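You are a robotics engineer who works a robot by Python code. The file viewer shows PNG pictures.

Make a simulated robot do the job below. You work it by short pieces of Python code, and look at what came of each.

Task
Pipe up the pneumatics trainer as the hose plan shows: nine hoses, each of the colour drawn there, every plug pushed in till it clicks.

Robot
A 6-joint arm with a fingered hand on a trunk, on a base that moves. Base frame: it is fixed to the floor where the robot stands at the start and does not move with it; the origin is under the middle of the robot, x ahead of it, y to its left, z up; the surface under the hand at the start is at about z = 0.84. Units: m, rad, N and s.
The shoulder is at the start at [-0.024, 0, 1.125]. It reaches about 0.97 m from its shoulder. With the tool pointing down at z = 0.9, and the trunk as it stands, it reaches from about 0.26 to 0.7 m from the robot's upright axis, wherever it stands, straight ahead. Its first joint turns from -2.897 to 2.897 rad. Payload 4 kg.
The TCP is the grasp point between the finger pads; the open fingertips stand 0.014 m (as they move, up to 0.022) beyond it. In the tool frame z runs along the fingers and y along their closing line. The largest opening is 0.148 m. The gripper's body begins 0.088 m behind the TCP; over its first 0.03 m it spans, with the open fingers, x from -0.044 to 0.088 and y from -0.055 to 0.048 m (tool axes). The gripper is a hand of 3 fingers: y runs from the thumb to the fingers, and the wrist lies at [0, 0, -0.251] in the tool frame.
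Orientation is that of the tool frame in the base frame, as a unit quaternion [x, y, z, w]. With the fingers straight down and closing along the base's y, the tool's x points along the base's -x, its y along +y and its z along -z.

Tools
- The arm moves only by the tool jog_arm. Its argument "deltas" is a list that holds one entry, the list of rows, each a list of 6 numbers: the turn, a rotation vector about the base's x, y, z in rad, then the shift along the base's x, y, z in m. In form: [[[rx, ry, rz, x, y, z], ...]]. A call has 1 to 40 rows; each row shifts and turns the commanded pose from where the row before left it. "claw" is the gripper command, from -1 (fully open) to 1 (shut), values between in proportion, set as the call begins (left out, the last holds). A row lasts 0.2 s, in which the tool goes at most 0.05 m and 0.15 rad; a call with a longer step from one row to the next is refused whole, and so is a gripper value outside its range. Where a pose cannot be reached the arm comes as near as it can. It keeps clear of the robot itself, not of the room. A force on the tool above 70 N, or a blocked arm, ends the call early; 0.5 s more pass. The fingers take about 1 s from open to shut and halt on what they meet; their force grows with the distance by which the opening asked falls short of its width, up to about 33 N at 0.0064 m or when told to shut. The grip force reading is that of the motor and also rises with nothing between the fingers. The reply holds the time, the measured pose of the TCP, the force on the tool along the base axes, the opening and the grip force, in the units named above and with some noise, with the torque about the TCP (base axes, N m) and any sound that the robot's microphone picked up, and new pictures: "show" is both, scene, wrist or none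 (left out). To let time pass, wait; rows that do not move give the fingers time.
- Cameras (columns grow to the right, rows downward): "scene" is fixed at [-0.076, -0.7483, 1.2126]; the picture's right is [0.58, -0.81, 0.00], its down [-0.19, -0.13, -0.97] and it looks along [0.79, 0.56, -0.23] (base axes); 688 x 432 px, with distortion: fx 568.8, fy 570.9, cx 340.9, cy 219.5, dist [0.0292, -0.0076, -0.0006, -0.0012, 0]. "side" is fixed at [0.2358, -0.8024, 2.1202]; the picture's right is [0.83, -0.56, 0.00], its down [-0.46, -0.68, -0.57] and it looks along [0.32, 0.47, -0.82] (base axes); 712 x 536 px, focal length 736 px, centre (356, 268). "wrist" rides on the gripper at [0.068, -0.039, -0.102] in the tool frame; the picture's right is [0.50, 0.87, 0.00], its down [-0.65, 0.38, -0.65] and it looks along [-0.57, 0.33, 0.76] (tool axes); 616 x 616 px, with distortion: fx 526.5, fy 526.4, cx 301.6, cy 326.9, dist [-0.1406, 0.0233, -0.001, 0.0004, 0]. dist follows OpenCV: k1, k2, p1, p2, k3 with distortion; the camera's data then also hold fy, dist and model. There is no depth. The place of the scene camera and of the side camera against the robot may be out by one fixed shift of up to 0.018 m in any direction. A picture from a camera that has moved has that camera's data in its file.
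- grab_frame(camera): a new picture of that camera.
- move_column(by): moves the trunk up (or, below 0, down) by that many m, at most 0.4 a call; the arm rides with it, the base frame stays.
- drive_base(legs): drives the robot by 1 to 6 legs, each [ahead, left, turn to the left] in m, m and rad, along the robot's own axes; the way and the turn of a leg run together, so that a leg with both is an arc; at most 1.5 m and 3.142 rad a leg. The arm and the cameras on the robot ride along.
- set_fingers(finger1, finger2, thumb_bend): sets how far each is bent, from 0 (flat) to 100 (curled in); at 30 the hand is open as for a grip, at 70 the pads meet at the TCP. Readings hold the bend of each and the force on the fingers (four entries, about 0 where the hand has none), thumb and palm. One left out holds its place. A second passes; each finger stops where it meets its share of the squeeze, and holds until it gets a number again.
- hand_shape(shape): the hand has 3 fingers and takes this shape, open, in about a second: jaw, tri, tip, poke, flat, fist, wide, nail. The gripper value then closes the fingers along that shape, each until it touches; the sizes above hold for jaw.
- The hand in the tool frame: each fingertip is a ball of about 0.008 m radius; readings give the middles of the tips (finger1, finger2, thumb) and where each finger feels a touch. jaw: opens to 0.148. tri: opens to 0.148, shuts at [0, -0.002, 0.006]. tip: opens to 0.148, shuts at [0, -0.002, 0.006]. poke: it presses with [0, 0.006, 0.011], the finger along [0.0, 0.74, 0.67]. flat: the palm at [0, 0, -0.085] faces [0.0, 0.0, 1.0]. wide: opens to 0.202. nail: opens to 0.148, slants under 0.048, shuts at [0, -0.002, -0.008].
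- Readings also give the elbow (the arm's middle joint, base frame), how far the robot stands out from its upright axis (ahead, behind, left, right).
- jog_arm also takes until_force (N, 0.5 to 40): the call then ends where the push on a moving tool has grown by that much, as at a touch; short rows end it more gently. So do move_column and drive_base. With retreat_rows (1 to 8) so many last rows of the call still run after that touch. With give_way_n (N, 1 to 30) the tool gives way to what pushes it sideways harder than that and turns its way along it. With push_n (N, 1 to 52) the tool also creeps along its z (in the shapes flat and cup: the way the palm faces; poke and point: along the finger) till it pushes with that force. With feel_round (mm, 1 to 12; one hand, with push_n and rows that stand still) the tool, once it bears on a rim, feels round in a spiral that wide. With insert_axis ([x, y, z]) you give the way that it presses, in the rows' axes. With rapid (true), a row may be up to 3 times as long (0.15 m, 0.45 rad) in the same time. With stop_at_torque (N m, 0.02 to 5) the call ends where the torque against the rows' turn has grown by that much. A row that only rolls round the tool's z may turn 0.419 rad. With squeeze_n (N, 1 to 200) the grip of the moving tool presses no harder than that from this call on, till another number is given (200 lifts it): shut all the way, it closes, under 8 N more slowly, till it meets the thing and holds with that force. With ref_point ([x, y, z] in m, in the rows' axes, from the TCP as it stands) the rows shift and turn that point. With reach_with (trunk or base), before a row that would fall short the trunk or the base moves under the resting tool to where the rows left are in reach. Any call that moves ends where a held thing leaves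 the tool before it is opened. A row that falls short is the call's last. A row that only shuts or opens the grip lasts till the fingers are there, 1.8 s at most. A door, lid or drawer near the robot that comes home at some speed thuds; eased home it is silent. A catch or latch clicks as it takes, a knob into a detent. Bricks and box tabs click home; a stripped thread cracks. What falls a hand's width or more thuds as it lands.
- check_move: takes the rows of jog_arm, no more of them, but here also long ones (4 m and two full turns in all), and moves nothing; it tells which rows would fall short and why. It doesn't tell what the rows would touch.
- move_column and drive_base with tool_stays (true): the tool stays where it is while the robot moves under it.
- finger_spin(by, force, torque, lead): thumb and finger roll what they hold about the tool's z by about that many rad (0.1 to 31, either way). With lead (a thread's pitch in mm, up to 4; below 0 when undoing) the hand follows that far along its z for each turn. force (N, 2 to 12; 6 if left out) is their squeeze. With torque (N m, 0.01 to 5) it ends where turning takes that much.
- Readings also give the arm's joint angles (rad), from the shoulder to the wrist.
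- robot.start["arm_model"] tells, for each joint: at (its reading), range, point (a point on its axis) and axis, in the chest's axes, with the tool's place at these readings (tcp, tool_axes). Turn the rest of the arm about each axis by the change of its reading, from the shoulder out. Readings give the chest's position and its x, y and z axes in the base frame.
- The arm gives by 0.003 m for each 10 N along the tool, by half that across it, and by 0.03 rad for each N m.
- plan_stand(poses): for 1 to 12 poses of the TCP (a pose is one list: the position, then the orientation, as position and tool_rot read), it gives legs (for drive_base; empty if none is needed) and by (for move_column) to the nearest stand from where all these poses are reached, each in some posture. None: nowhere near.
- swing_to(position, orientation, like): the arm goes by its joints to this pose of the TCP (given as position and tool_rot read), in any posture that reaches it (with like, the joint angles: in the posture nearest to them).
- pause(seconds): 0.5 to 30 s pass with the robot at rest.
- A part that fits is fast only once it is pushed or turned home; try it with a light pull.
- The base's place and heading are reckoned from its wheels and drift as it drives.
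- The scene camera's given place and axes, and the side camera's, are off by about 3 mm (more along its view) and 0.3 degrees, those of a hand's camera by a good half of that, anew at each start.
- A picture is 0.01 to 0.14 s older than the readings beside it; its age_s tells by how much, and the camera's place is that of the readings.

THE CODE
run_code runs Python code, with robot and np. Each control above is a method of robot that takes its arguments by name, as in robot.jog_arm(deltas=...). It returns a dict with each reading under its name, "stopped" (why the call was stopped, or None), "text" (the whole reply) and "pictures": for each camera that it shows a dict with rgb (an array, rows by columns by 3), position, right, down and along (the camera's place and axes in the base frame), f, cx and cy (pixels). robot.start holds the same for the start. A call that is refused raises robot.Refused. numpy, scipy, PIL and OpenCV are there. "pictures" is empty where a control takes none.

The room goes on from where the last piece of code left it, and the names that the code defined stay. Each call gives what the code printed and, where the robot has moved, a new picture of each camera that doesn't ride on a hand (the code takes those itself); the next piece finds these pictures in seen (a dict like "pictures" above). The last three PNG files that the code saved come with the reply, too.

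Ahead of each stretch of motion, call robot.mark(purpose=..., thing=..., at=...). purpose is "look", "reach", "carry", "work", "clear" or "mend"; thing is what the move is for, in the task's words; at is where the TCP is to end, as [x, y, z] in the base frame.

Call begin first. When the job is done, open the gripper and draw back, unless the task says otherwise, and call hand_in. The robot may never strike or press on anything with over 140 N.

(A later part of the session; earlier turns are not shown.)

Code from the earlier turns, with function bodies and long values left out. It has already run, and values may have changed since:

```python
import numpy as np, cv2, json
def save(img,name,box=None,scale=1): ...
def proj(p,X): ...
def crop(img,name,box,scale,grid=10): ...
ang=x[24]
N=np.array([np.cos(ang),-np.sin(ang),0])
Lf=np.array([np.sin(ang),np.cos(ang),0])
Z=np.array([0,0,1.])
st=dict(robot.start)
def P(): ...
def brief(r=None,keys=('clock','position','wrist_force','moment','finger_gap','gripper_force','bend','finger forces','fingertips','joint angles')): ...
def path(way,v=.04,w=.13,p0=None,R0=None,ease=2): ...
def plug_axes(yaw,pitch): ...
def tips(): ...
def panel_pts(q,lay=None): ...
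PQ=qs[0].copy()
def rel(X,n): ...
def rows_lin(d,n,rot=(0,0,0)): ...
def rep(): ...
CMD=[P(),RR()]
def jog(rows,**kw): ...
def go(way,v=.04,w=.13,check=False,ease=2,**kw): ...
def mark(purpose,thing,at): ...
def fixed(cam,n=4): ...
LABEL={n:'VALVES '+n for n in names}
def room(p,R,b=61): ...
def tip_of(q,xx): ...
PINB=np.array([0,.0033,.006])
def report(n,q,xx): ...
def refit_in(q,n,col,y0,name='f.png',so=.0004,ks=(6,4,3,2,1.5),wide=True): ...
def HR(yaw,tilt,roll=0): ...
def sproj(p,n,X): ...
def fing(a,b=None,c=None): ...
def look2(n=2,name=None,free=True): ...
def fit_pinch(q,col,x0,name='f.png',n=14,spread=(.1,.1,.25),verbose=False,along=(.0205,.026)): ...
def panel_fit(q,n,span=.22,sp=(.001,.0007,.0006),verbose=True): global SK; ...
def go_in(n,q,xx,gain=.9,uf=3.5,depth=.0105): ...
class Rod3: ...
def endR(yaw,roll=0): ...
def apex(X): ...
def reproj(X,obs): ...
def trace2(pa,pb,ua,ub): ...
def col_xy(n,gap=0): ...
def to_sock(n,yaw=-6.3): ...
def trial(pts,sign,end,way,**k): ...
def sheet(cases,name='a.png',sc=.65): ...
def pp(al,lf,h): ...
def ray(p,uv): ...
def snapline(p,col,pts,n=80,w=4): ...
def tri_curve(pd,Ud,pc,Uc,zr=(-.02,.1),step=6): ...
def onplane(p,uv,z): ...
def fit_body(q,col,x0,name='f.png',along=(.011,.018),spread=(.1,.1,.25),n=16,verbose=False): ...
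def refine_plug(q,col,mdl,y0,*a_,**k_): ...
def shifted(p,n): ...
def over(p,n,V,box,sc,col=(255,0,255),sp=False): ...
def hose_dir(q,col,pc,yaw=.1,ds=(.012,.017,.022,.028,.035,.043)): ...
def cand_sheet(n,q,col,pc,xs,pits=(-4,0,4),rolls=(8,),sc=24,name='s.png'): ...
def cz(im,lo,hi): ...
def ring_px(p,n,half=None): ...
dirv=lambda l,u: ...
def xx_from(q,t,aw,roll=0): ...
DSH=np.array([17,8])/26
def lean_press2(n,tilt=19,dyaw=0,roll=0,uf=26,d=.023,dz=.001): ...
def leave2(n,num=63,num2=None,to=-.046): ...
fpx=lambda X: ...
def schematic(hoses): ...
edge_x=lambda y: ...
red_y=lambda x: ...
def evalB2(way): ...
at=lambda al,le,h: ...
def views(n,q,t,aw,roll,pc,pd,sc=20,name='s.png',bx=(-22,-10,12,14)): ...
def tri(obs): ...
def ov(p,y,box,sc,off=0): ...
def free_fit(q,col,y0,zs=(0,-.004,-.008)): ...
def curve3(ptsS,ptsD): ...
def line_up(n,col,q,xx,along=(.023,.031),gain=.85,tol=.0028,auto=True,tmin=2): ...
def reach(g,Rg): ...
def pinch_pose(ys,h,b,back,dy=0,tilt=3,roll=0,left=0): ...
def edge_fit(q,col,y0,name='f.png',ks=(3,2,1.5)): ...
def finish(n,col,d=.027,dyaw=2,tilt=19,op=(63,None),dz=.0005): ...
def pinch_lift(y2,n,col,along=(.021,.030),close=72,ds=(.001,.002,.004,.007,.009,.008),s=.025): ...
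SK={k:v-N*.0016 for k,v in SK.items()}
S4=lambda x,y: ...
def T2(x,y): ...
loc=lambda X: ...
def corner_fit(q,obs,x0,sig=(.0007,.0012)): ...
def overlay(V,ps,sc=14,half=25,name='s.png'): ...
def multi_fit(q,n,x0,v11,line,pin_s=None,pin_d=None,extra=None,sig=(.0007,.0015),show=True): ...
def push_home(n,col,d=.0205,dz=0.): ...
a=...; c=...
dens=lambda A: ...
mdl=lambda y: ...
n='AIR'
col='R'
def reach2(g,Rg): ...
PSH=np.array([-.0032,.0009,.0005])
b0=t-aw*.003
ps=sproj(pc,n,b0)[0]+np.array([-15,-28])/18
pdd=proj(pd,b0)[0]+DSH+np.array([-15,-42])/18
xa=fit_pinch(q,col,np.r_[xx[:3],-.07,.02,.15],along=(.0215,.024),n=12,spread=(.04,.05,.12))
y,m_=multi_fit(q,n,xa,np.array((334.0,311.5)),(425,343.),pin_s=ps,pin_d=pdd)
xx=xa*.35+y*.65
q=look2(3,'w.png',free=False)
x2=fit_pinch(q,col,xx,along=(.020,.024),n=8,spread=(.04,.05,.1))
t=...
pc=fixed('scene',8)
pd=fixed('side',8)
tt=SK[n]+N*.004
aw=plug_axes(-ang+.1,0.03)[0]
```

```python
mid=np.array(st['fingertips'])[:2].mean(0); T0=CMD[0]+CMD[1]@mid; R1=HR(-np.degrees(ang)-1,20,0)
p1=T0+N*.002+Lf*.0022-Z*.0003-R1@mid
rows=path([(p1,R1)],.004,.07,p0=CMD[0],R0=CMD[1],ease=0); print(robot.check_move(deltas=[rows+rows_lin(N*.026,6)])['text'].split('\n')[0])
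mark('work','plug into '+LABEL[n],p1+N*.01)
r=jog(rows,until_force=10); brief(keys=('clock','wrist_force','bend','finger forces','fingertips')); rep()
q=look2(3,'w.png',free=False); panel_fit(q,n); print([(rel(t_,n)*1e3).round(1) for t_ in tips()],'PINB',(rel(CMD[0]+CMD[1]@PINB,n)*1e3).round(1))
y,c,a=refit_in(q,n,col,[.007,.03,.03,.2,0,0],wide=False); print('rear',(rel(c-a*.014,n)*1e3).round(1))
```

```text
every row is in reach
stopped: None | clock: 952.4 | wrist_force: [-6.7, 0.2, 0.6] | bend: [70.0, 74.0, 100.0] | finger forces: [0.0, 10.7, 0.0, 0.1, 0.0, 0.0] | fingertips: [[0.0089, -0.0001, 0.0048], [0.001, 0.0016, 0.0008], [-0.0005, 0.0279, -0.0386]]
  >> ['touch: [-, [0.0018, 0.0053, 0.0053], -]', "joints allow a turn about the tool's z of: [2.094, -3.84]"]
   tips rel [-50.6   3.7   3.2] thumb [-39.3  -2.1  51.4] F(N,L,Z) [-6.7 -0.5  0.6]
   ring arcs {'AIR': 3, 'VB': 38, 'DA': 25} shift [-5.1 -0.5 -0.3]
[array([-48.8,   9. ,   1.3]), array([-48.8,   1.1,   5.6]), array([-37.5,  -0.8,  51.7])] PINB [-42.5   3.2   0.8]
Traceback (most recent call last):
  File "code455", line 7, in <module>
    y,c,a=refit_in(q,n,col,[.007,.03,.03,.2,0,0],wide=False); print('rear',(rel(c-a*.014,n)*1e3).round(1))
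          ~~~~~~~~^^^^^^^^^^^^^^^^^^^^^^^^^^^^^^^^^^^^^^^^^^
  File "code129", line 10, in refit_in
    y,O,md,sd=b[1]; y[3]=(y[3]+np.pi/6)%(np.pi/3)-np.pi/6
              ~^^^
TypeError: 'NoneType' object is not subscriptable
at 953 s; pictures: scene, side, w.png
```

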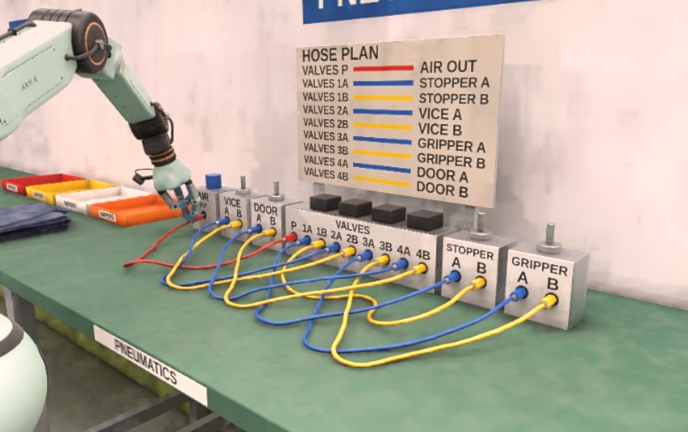

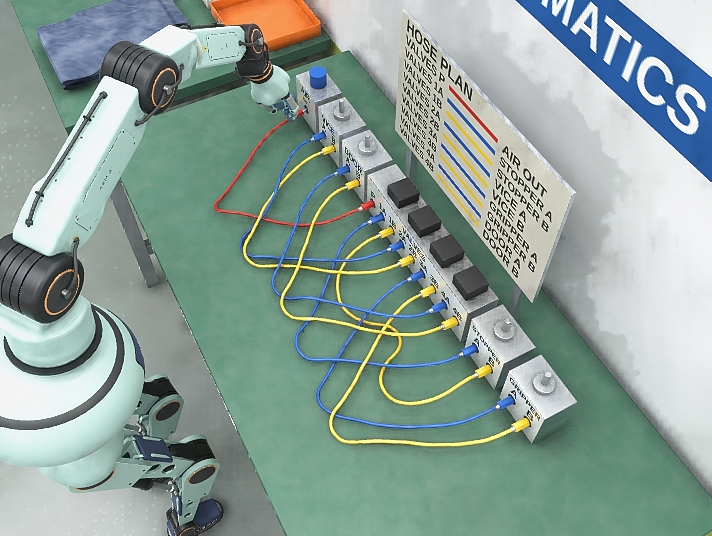

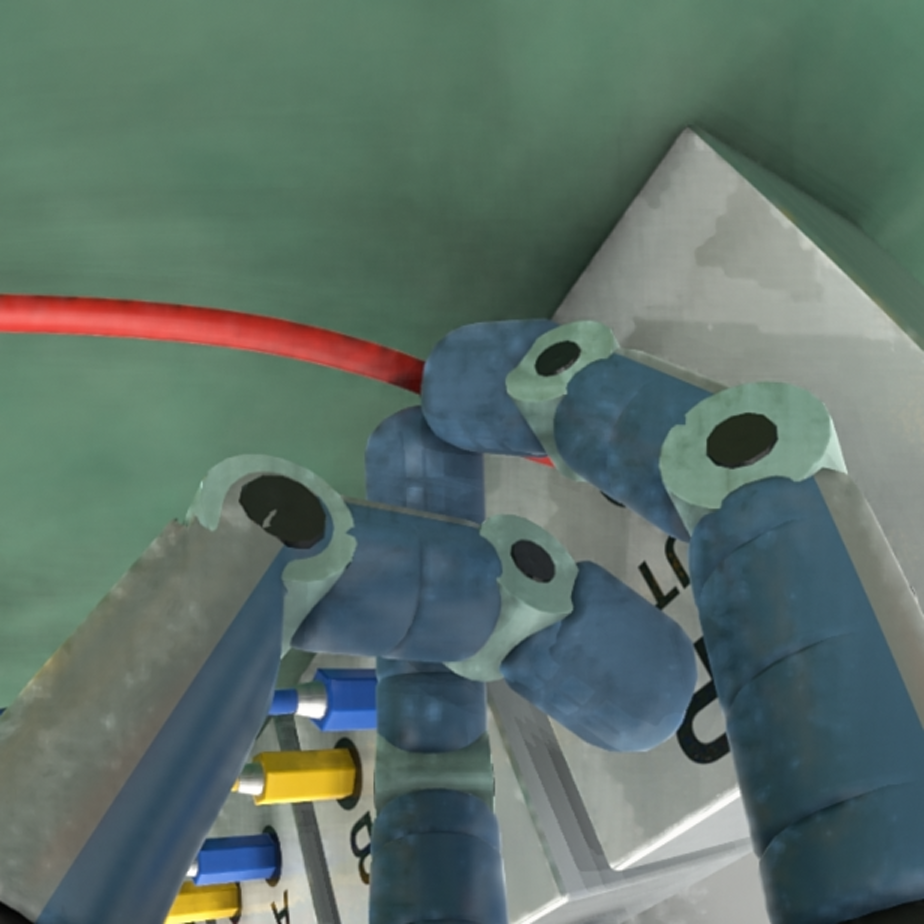

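```python
SK={k:v+PSH@np.array([N,Lf,Z]) for k,v in panel_pts(PQ).items()}
pc=fixed('scene',8); pd=fixed('side',8); print([(rel(t_,n)*1e3).round(1) for t_ in tips()])
tt=SK[n]+N*.005; aw=plug_axes(-ang+.0,0.1)[0]; V=views(n,q,tt,aw,.2,pc,pd,sc=18,bx=(-28,-11,9,15))
```

```text
[array([-50.7,   7.6,   0.6]), array([-50.6,  -0.3,   4.9]), array([-39.4,  -2.2,  50.9])]
   px per mm: Z [-0.4 -6.8] L [-4.2 -1. ] N [ 5.9 -1.2] tip ball at (np.int64(533), np.int64(213))
   px per mm: Z [-0.4 -5.6] L [-3.3 -4.6] N [ 6.8 -2.4] tip ball at (np.int64(534), np.int64(219))
at 953 s; pictures: s.png, f.png
```

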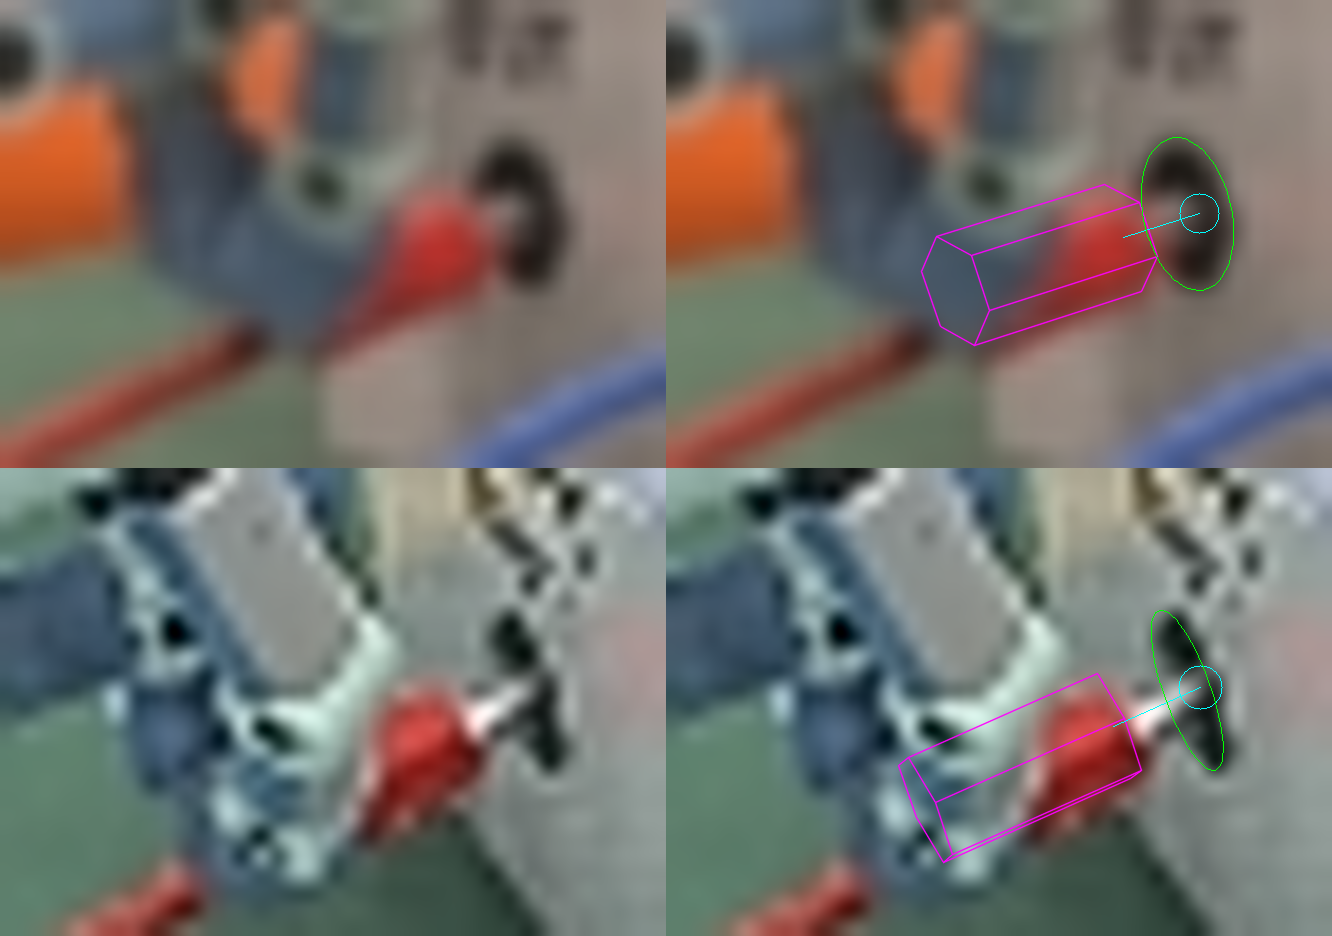

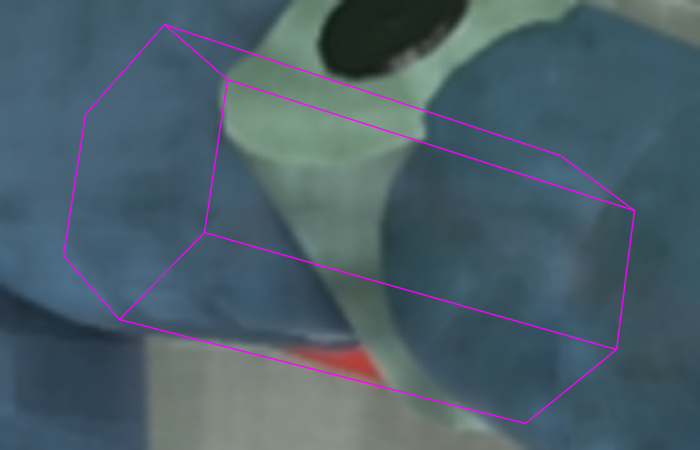

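```python
mark('work','plug into '+LABEL[n],CMD[0]+N*.004+Z*.005)
r=jog(rows_lin(N*.004+Z*.0052,4),until_force=8); brief(keys=('clock','wrist_force','bend','finger forces','fingertips')); rep()
q=look2(2,'w.png',free=False); pc=fixed('scene',8); pd=fixed('side',8); print([(rel(t_,n)*1e3).round(1) for t_ in tips()])
tt=SK[n]+N*.009; aw=plug_axes(-ang+.0,0.05)[0]; V=views(n,q,tt,aw,.2,pc,pd,sc=18,bx=(-28,-11,9,15))
```

```text
stopped: stopped in row 3: the held thing left the tool; the commanded pose is now the measured one | clock: 954.1 | wrist_force: [-2.7, -0.5, 1.2] | bend: [72.0, 71.0, 100.0] | finger forces: [0.1, 0.1, 0.0, 0.1, 0.1, 0.1] | fingertips: [[0.0042, 0.001, 0.0032], [-0.0067, 0.002, 0.004], [-0.0005, 0.0279, -0.0386]]
  >> ["joints allow a turn about the tool's z of: [2.094, -3.84]", 'stopped in row 3: the held thing left the tool; the commanded pose is now the measured one']
   tips rel [-47.2  -3.2   3.2] thumb [-36.9  -2.9  51.9] F(N,L,Z) [-2.6 -0.8  1.2]
[array([-47.7,   2.3,   3.4]), array([-46.7,  -8.6,   3. ]), array([-36.9,  -2.9,  51.9])]
   px per mm: Z [-0.4 -6.8] L [-4.2 -1. ] N [ 5.9 -1.2] tip ball at (np.int64(556), np.int64(208))
   px per mm: Z [-0.4 -5.6] L [-3.3 -4.6] N [ 6.7 -2.4] tip ball at (np.int64(561), np.int64(208))
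at 954 s; pictures: scene, side, w.png, s.png, f.png
```

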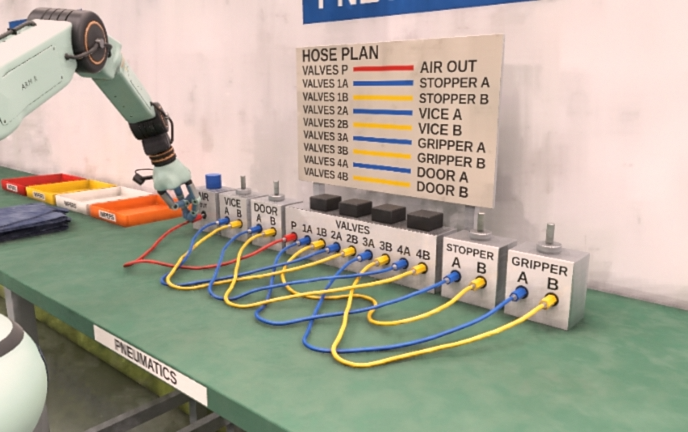

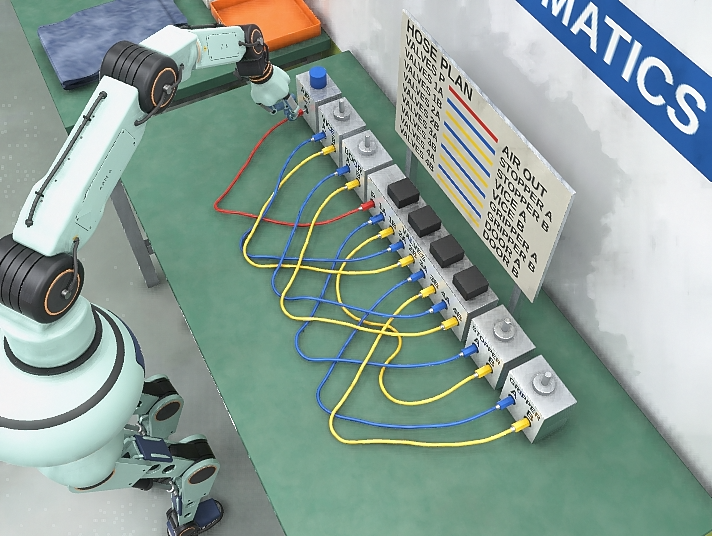

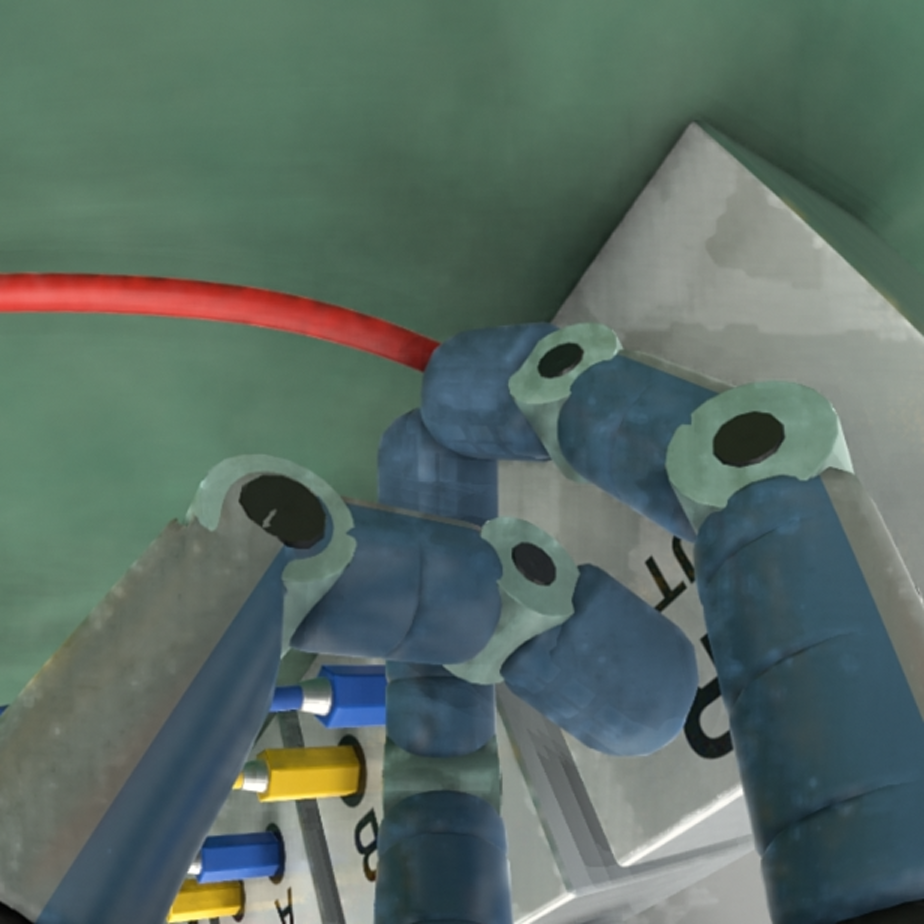

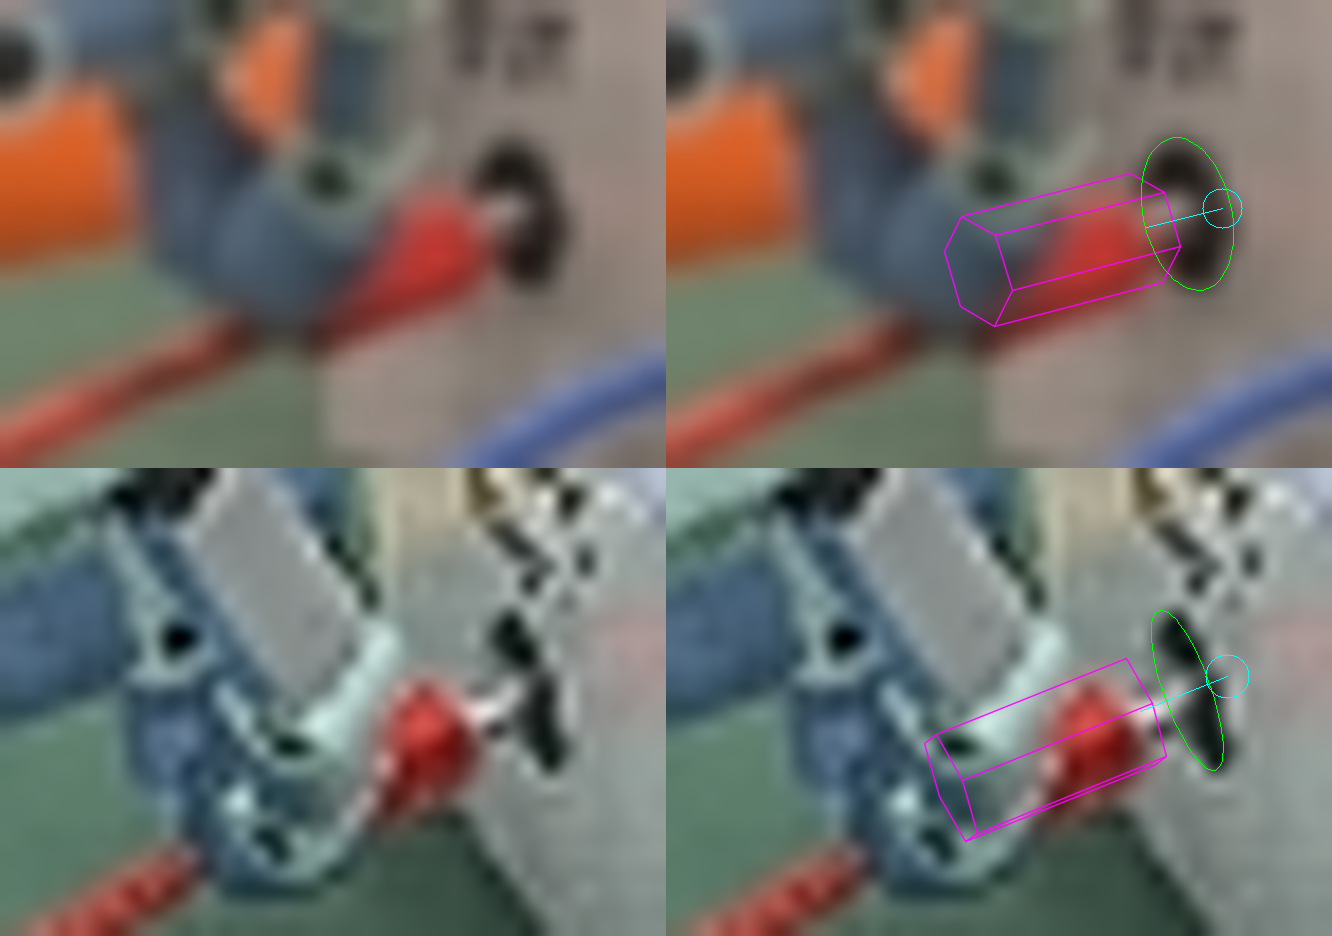

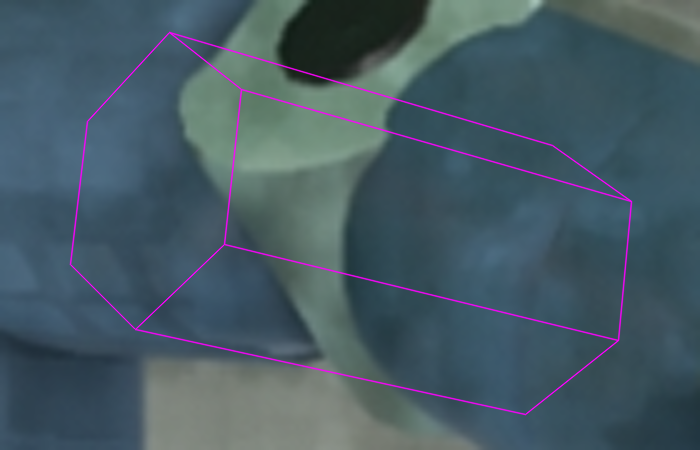

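```python
mark('mend','plug in '+LABEL[n],CMD[0]-N*.003+Lf*.002)
jog(rows_lin(-N*.003+Lf*.002,1)); fing(64); rep(); print(st['fingertips'],st['finger forces'])
q=look2(3,'w.png'); panel_fit(q,n); pc=fixed('scene',8); pd=fixed('side',8); print([(rel(t_,n)*1e3).round(1) for t_ in tips()])
tt=SK[n]+N*.0045; aw=plug_axes(-ang-.03,0.15)[0]; V=views(n,q,tt,aw,.2,pc,pd,sc=18,bx=(-28,-11,9,15))
```

```text
tips rel [-41.   -1.5   4.2] thumb [-38.9   0.4  50.9] F(N,L,Z) [-0.1  0.4 -0.3]
[[0.0158, 0.009, 0.0055], [-0.0186, 0.0119, 0.0056], [0.0008, 0.0285, -0.0376]] [0.0, 0.1, 0.1, 0.1, 0.0, 0.0]
   ring arcs {'AIR': 32, 'VB': 42, 'DA': 25} shift [-3.3 -0.7  0.6]
[array([-41.9,  17.4,   3.7]), array([-39.9, -17.1,   4.4]), array([-38.8,   2. ,  50.8])]
   px per mm: Z [-0.4 -6.9] L [-4.2 -1. ] N [ 5.9 -1.2] tip ball at (np.int64(530), np.int64(215))
   px per mm: Z [-0.4 -5.6] L [-3.3 -4.6] N [ 6.8 -2.4] tip ball at (np.int64(536), np.int64(209))
at 956 s; pictures: scene, side, w.png, s.png, f.png
```

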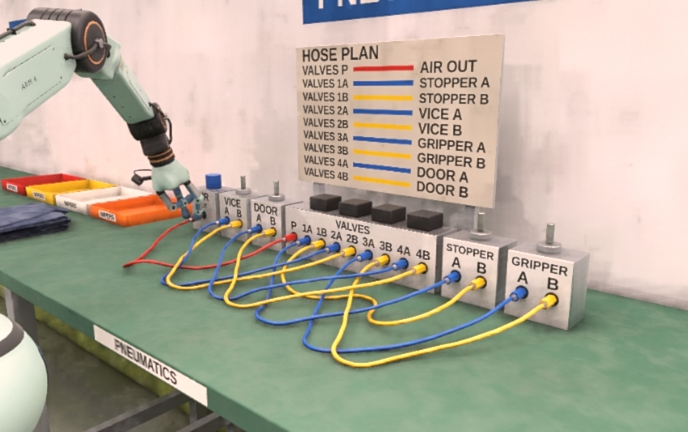

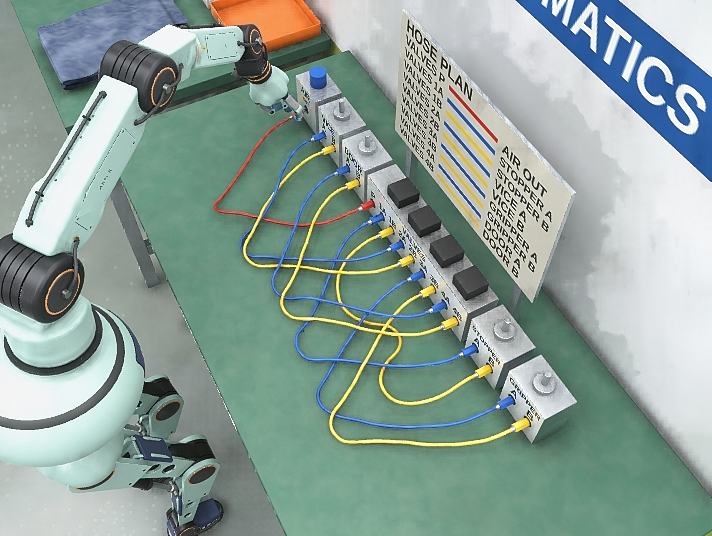

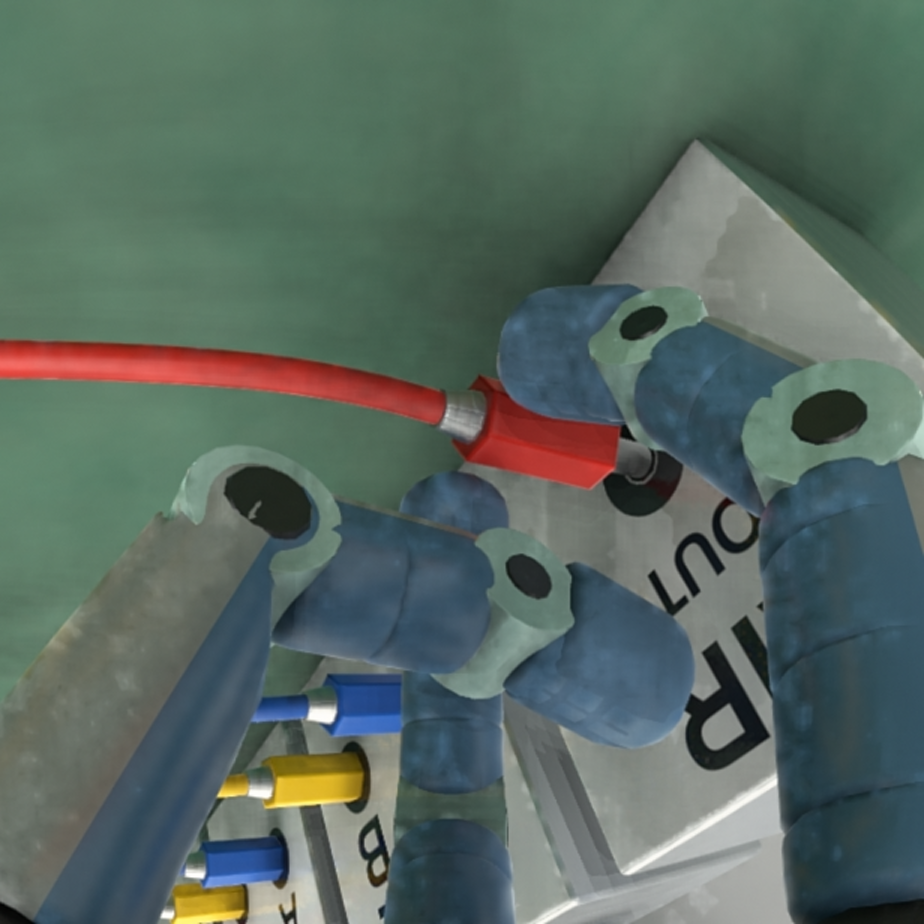

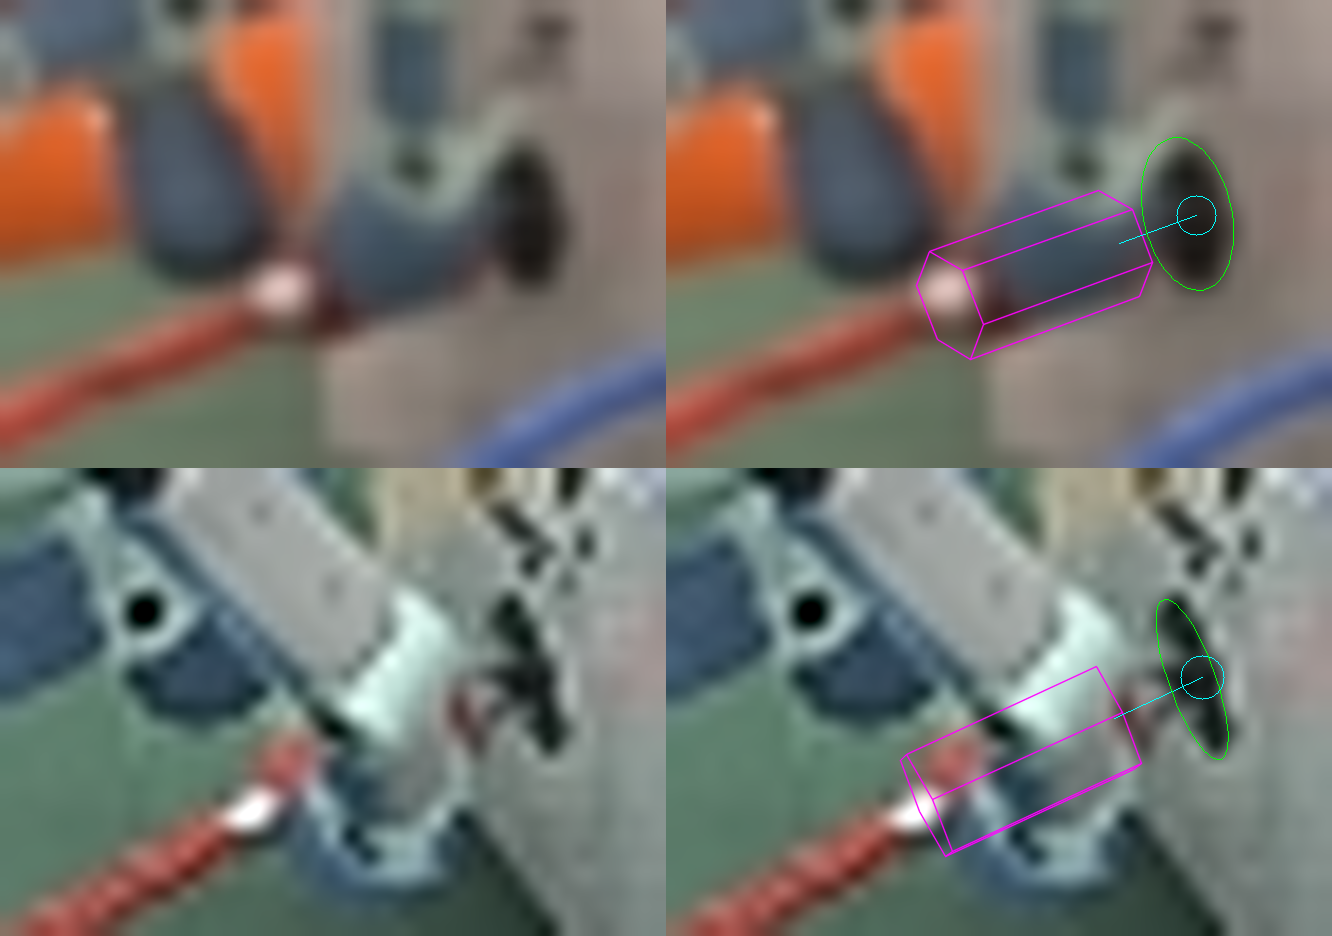

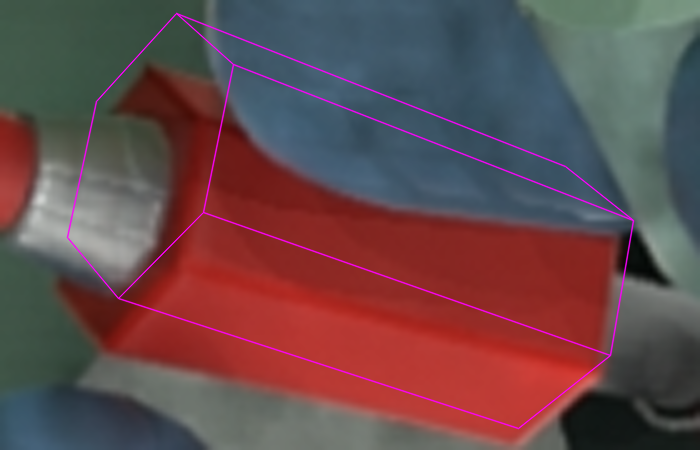

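```python
y,c,a=refit_in(q,n,col,[.0045,.02,.10,.2,0,0]); print('rear',(rel(c-a*.014,n)*1e3).round(1),'collar pinch',(rel(c-a*.0237,n)*1e3).round(1),'PINB now',(rel(q['B']+q['Rt']@PINB,n)*1e3).round(1),'CMD-B',((CMD[0]-q['B'])*1e3).round(1),PINB)
```

```text
AIR depth 5.0 left,up,roll [ 4.   9.3 12.4] off [ 0.3 -0.1] fit 0.09 94
rear [-38.4  -2.4  -6.4] collar pinch [-48.   -3.1  -8. ] PINB now [-46.9   2.    1.1] CMD-B [-0.7 -0.3  0.3] [0.     0.0033 0.006 ]
at 956 s; pictures: f.png
```

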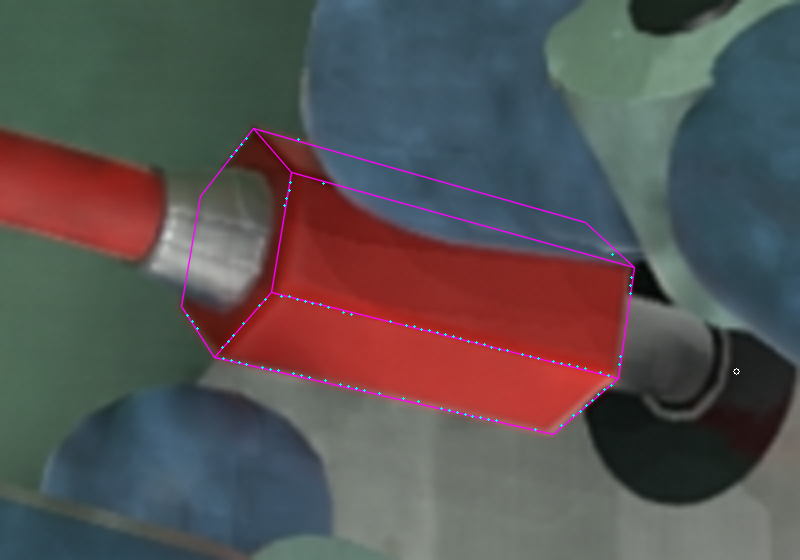

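```python
X=c-a*.0237-Z*.0012; pe=X-CMD[1]@PINB+(CMD[0]-q['B'])*.5; print(room(pe,CMD[1],65),(pe-CMD[0]).round(4))
mark('reach','plug in '+LABEL[n],pe)
go([(pe,CMD[1])],v=.005,w=.08,ease=1); fing(71); rep(); print(st['fingertips'],st['finger forces'],st['bend'])
q=look2(3,'w.png',free=False); panel_fit(q,n); print([(rel(t_,n)*1e3).round(1) for t_ in tips()])
y,c,a=refit_in(q,n,col,y,wide=False); print('rear',(rel(c-a*.014,n)*1e3).round(1),'PINB',(rel(CMD[0]+CMD[1]@PINB,n)*1e3).round(1))
```

```text
(np.float64(34.2), 3) [-0.0013 -0.0048 -0.0105]
   tips rel [-47.1  -5.9  -9.2] thumb [-38.5  -3.9  40.3] F(N,L,Z) [-1.7 -0.6  0.3]
[[0.0055, 0.0037, 0.0043], [-0.0107, 0.0038, 0.0061], [-0.0002, 0.0288, -0.0383]] [0.8, 1.3, 0.0, 0.1, 0.1, 0.0] [70.0, 69.0, 100.0]
   ring arcs {'VB': 26, 'DA': 23} shift [-4.3  0.8  0. ]
[array([-46.2,   0.6,  -7.7]), array([-45.8, -15.6,  -9.4]), array([-37.4,  -5.5,  40.9])]
AIR depth 4.2 left,up,roll [ 6.5  8.5 15.6] off [-0.5  0.4] fit 0.07 56
rear [-39.1  -4.9  -5.5] PINB [-47.2  -4.8  -8.5]
at 958 s; pictures: scene, side, w.png, f.png
```

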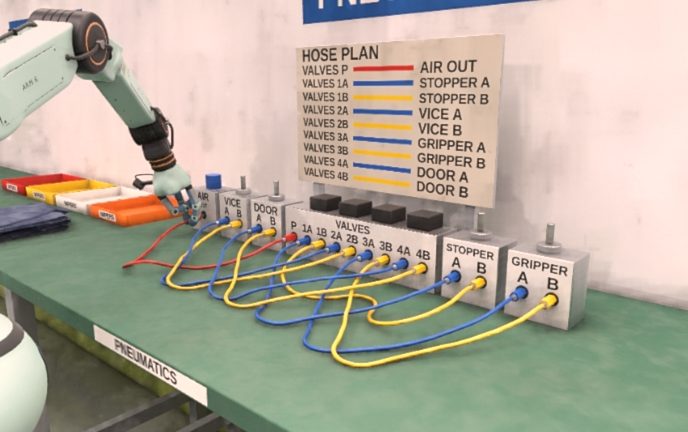

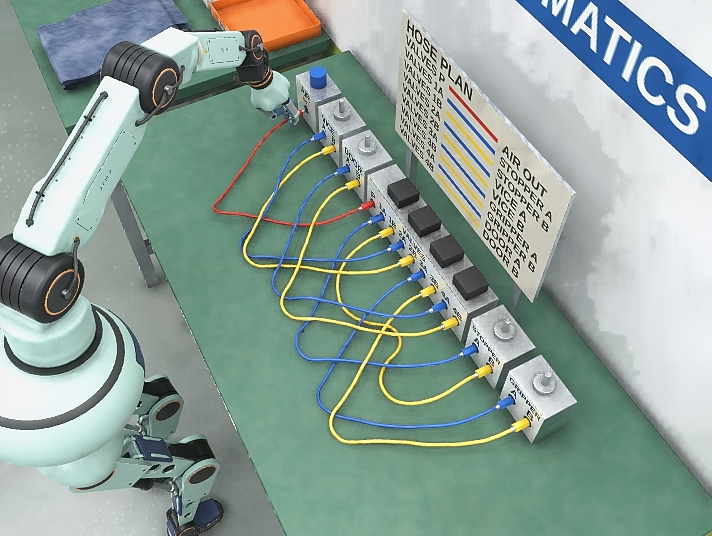

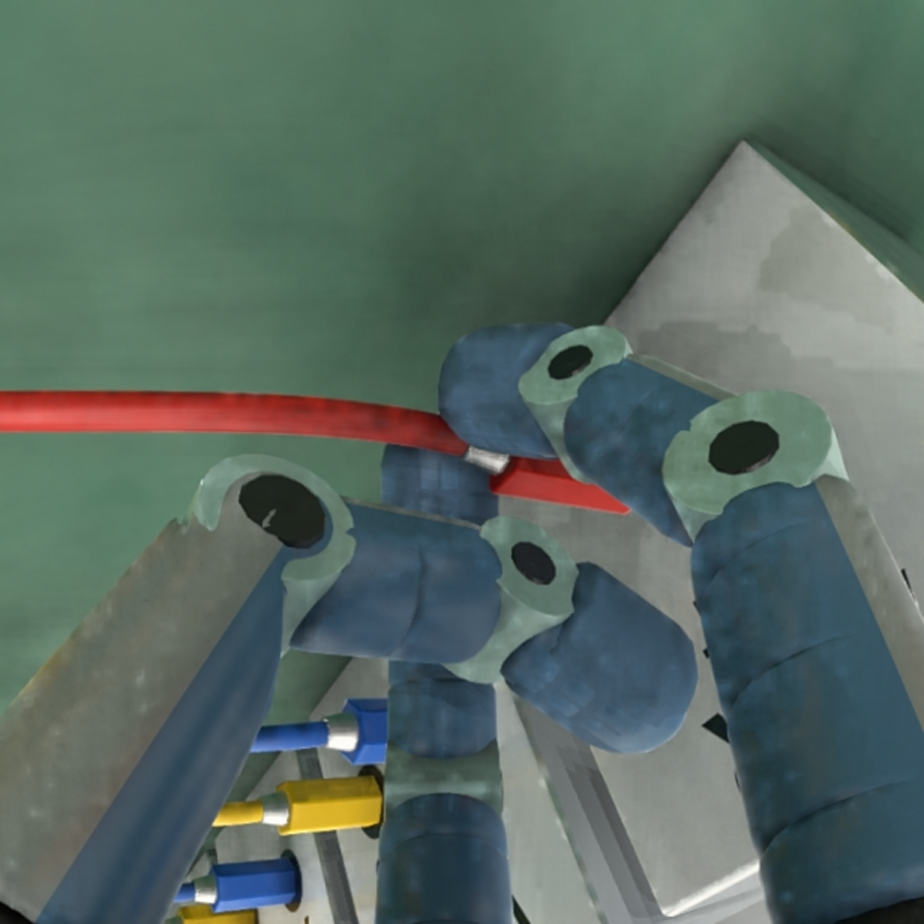

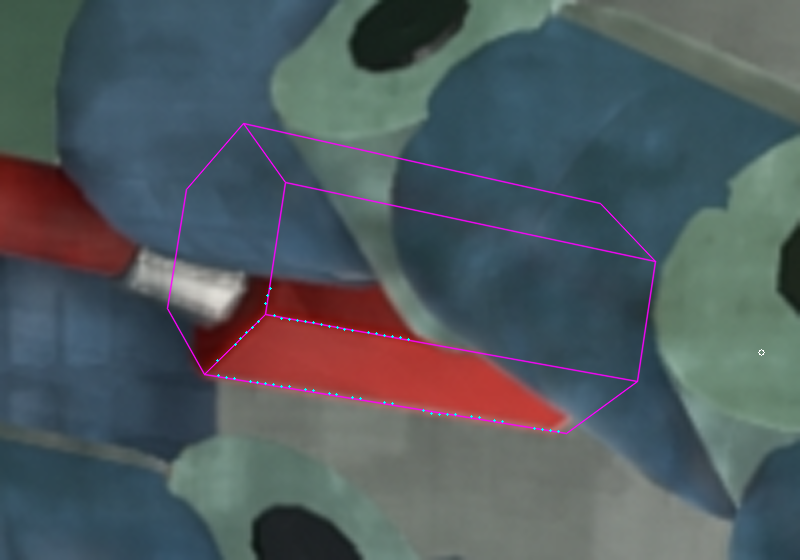

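```python
SK={k:v+np.array([-.0034,.0003,.0003])@np.array([N,Lf,Z]) for k,v in panel_pts(PQ).items()}
mark('work','plug into '+LABEL[n],CMD[0]+N*.012+Z*.007+Lf*.004)
rows=rows_lin(N*.0015+Z*.0066+Lf*.0038,3)+rows_lin(N*.005,2); k=0
r=jog(rows,until_force=10); brief(keys=('clock','wrist_force','bend','finger forces','fingertips')); rep()
q=look2(3,'w.png',free=False); print([(rel(t_,n)*1e3).round(1) for t_ in tips()])
y,c,a=refit_in(q,n,col,[.008,0,0,.25,0,0],wide=False); print('rear',(rel(c-a*.014,n)*1e3).round(1),'PINB',(rel(CMD[0]+CMD[1]@PINB,n)*1e3).round(1))
```

```text
stopped: stopped in row 4: the held thing left the tool; the commanded pose is now the measured one | clock: 959.7 | wrist_force: [-0.5, -1.0, -0.7] | bend: [67.0, 73.0, 100.0] | finger forces: [1.0, 6.5, 0.1, 0.0, 0.0, 0.0] | fingertips: [[0.0121, 0.0025, 0.007], [0.0012, 0.0038, 0.0019], [0.0, 0.0281, -0.0388]]
  >> ['touch: [[0.0127, 0.0095, 0.0069], [0.0007, 0.0101, 0.0032], -]', "joints allow a turn about the tool's z of: [2.094, -3.84]", 'stopped in row 4: the held thing left the tool; the commanded pose is now the measured one']
   tips rel [-47.    4.9  -3.2] thumb [-38.6  -2.2  46. ] F(N,L,Z) [-0.4 -1.  -0.7]
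[array([-46.6,  10.3,  -5.8]), array([-47.3,  -0.6,  -0.6]), array([-38.6,  -2.2,  46. ])]
AIR depth 13.2 left,up,roll [ 8.1  3.  12.1] off [-0.1  0.1] fit 0.09 10
rear [-30.5  -4.5  -1.5] PINB [-46.4  -1.8  -4.6]
at 961 s; pictures: scene, side, w.png, f.png
```

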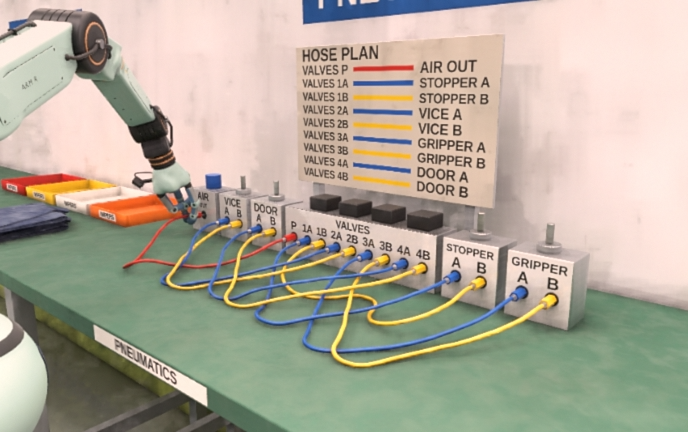

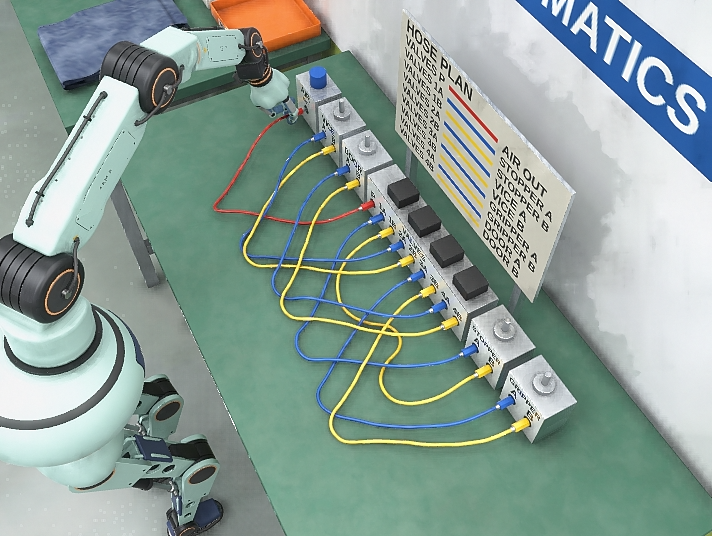

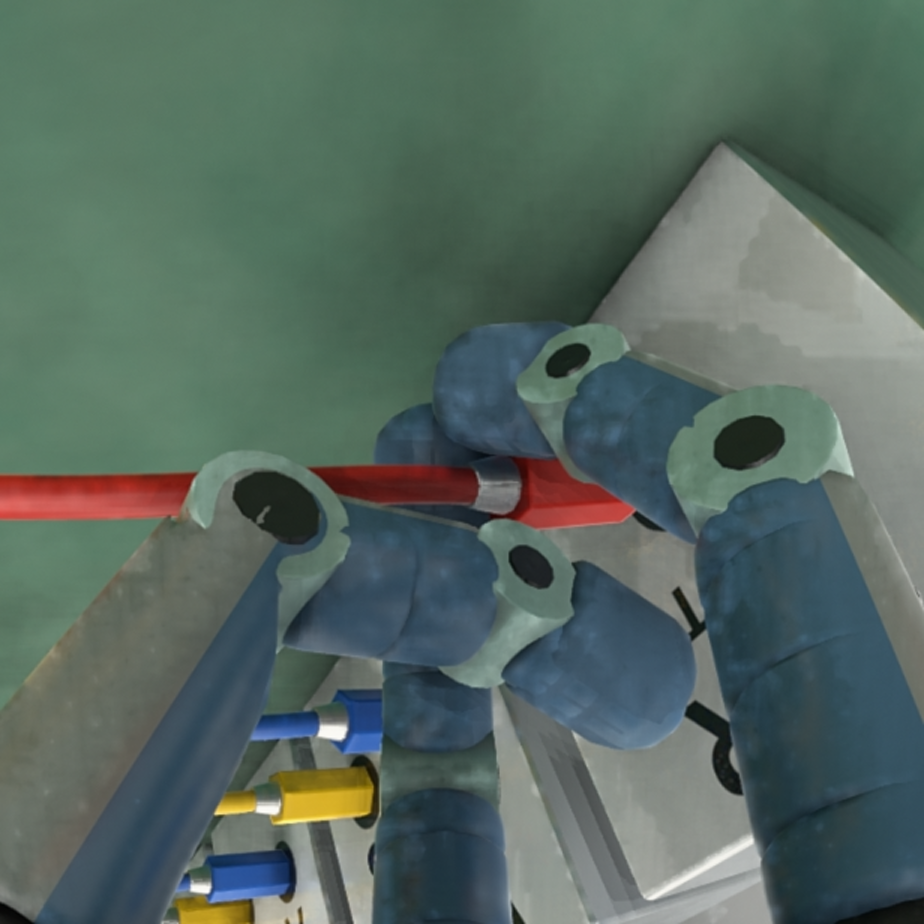

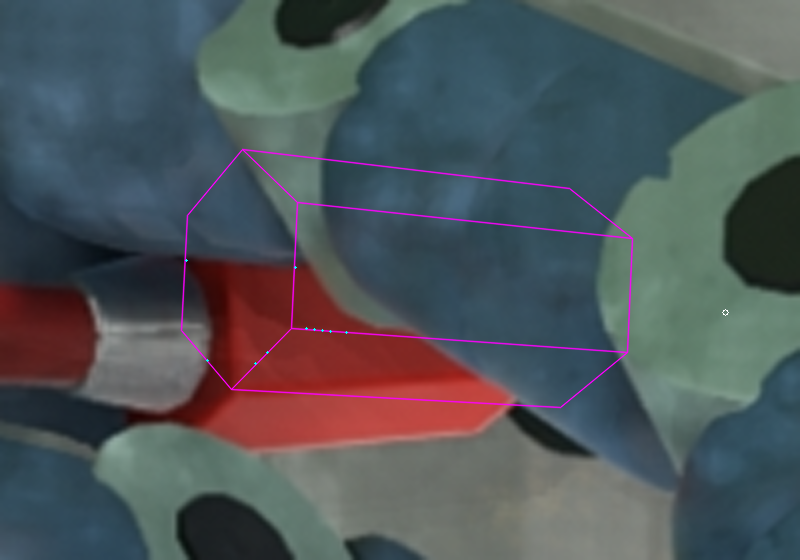

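```python
q=look2(3,'w.png',free=False); print(q['st']['fingertips'])
y,c,a=refit_in(q,n,col,[.005,.03,-.17,.25,0,0],wide=False); print('rear',(rel(c-a*.014,n)*1e3).round(1))
pc=fixed('scene',8); pd=fixed('side',8); V=views(n,q,c+a*.03,a,y[3],pc,pd,sc=18,bx=(-28,-11,9,15))
```

```text
[[0.0121, 0.0025, 0.007], [0.0012, 0.0038, 0.0019], [0.0, 0.0281, -0.0388]]
AIR depth 4.2 left,up,roll [ 6.7 -6.  12.7] off [-0.4  0.7] fit 0.07 60
rear [-39.3  -5.    4.9]
   px per mm: Z [-0.4 -6.9] L [-4.2 -1. ] N [ 5.9 -1.2] tip ball at (np.int64(529), np.int64(208))
   px per mm: Z [-0.4 -5.6] L [-3.3 -4.6] N [ 6.8 -2.4] tip ball at (np.int64(530), np.int64(203))
at 961 s; pictures: w.png, s.png, f.png
```

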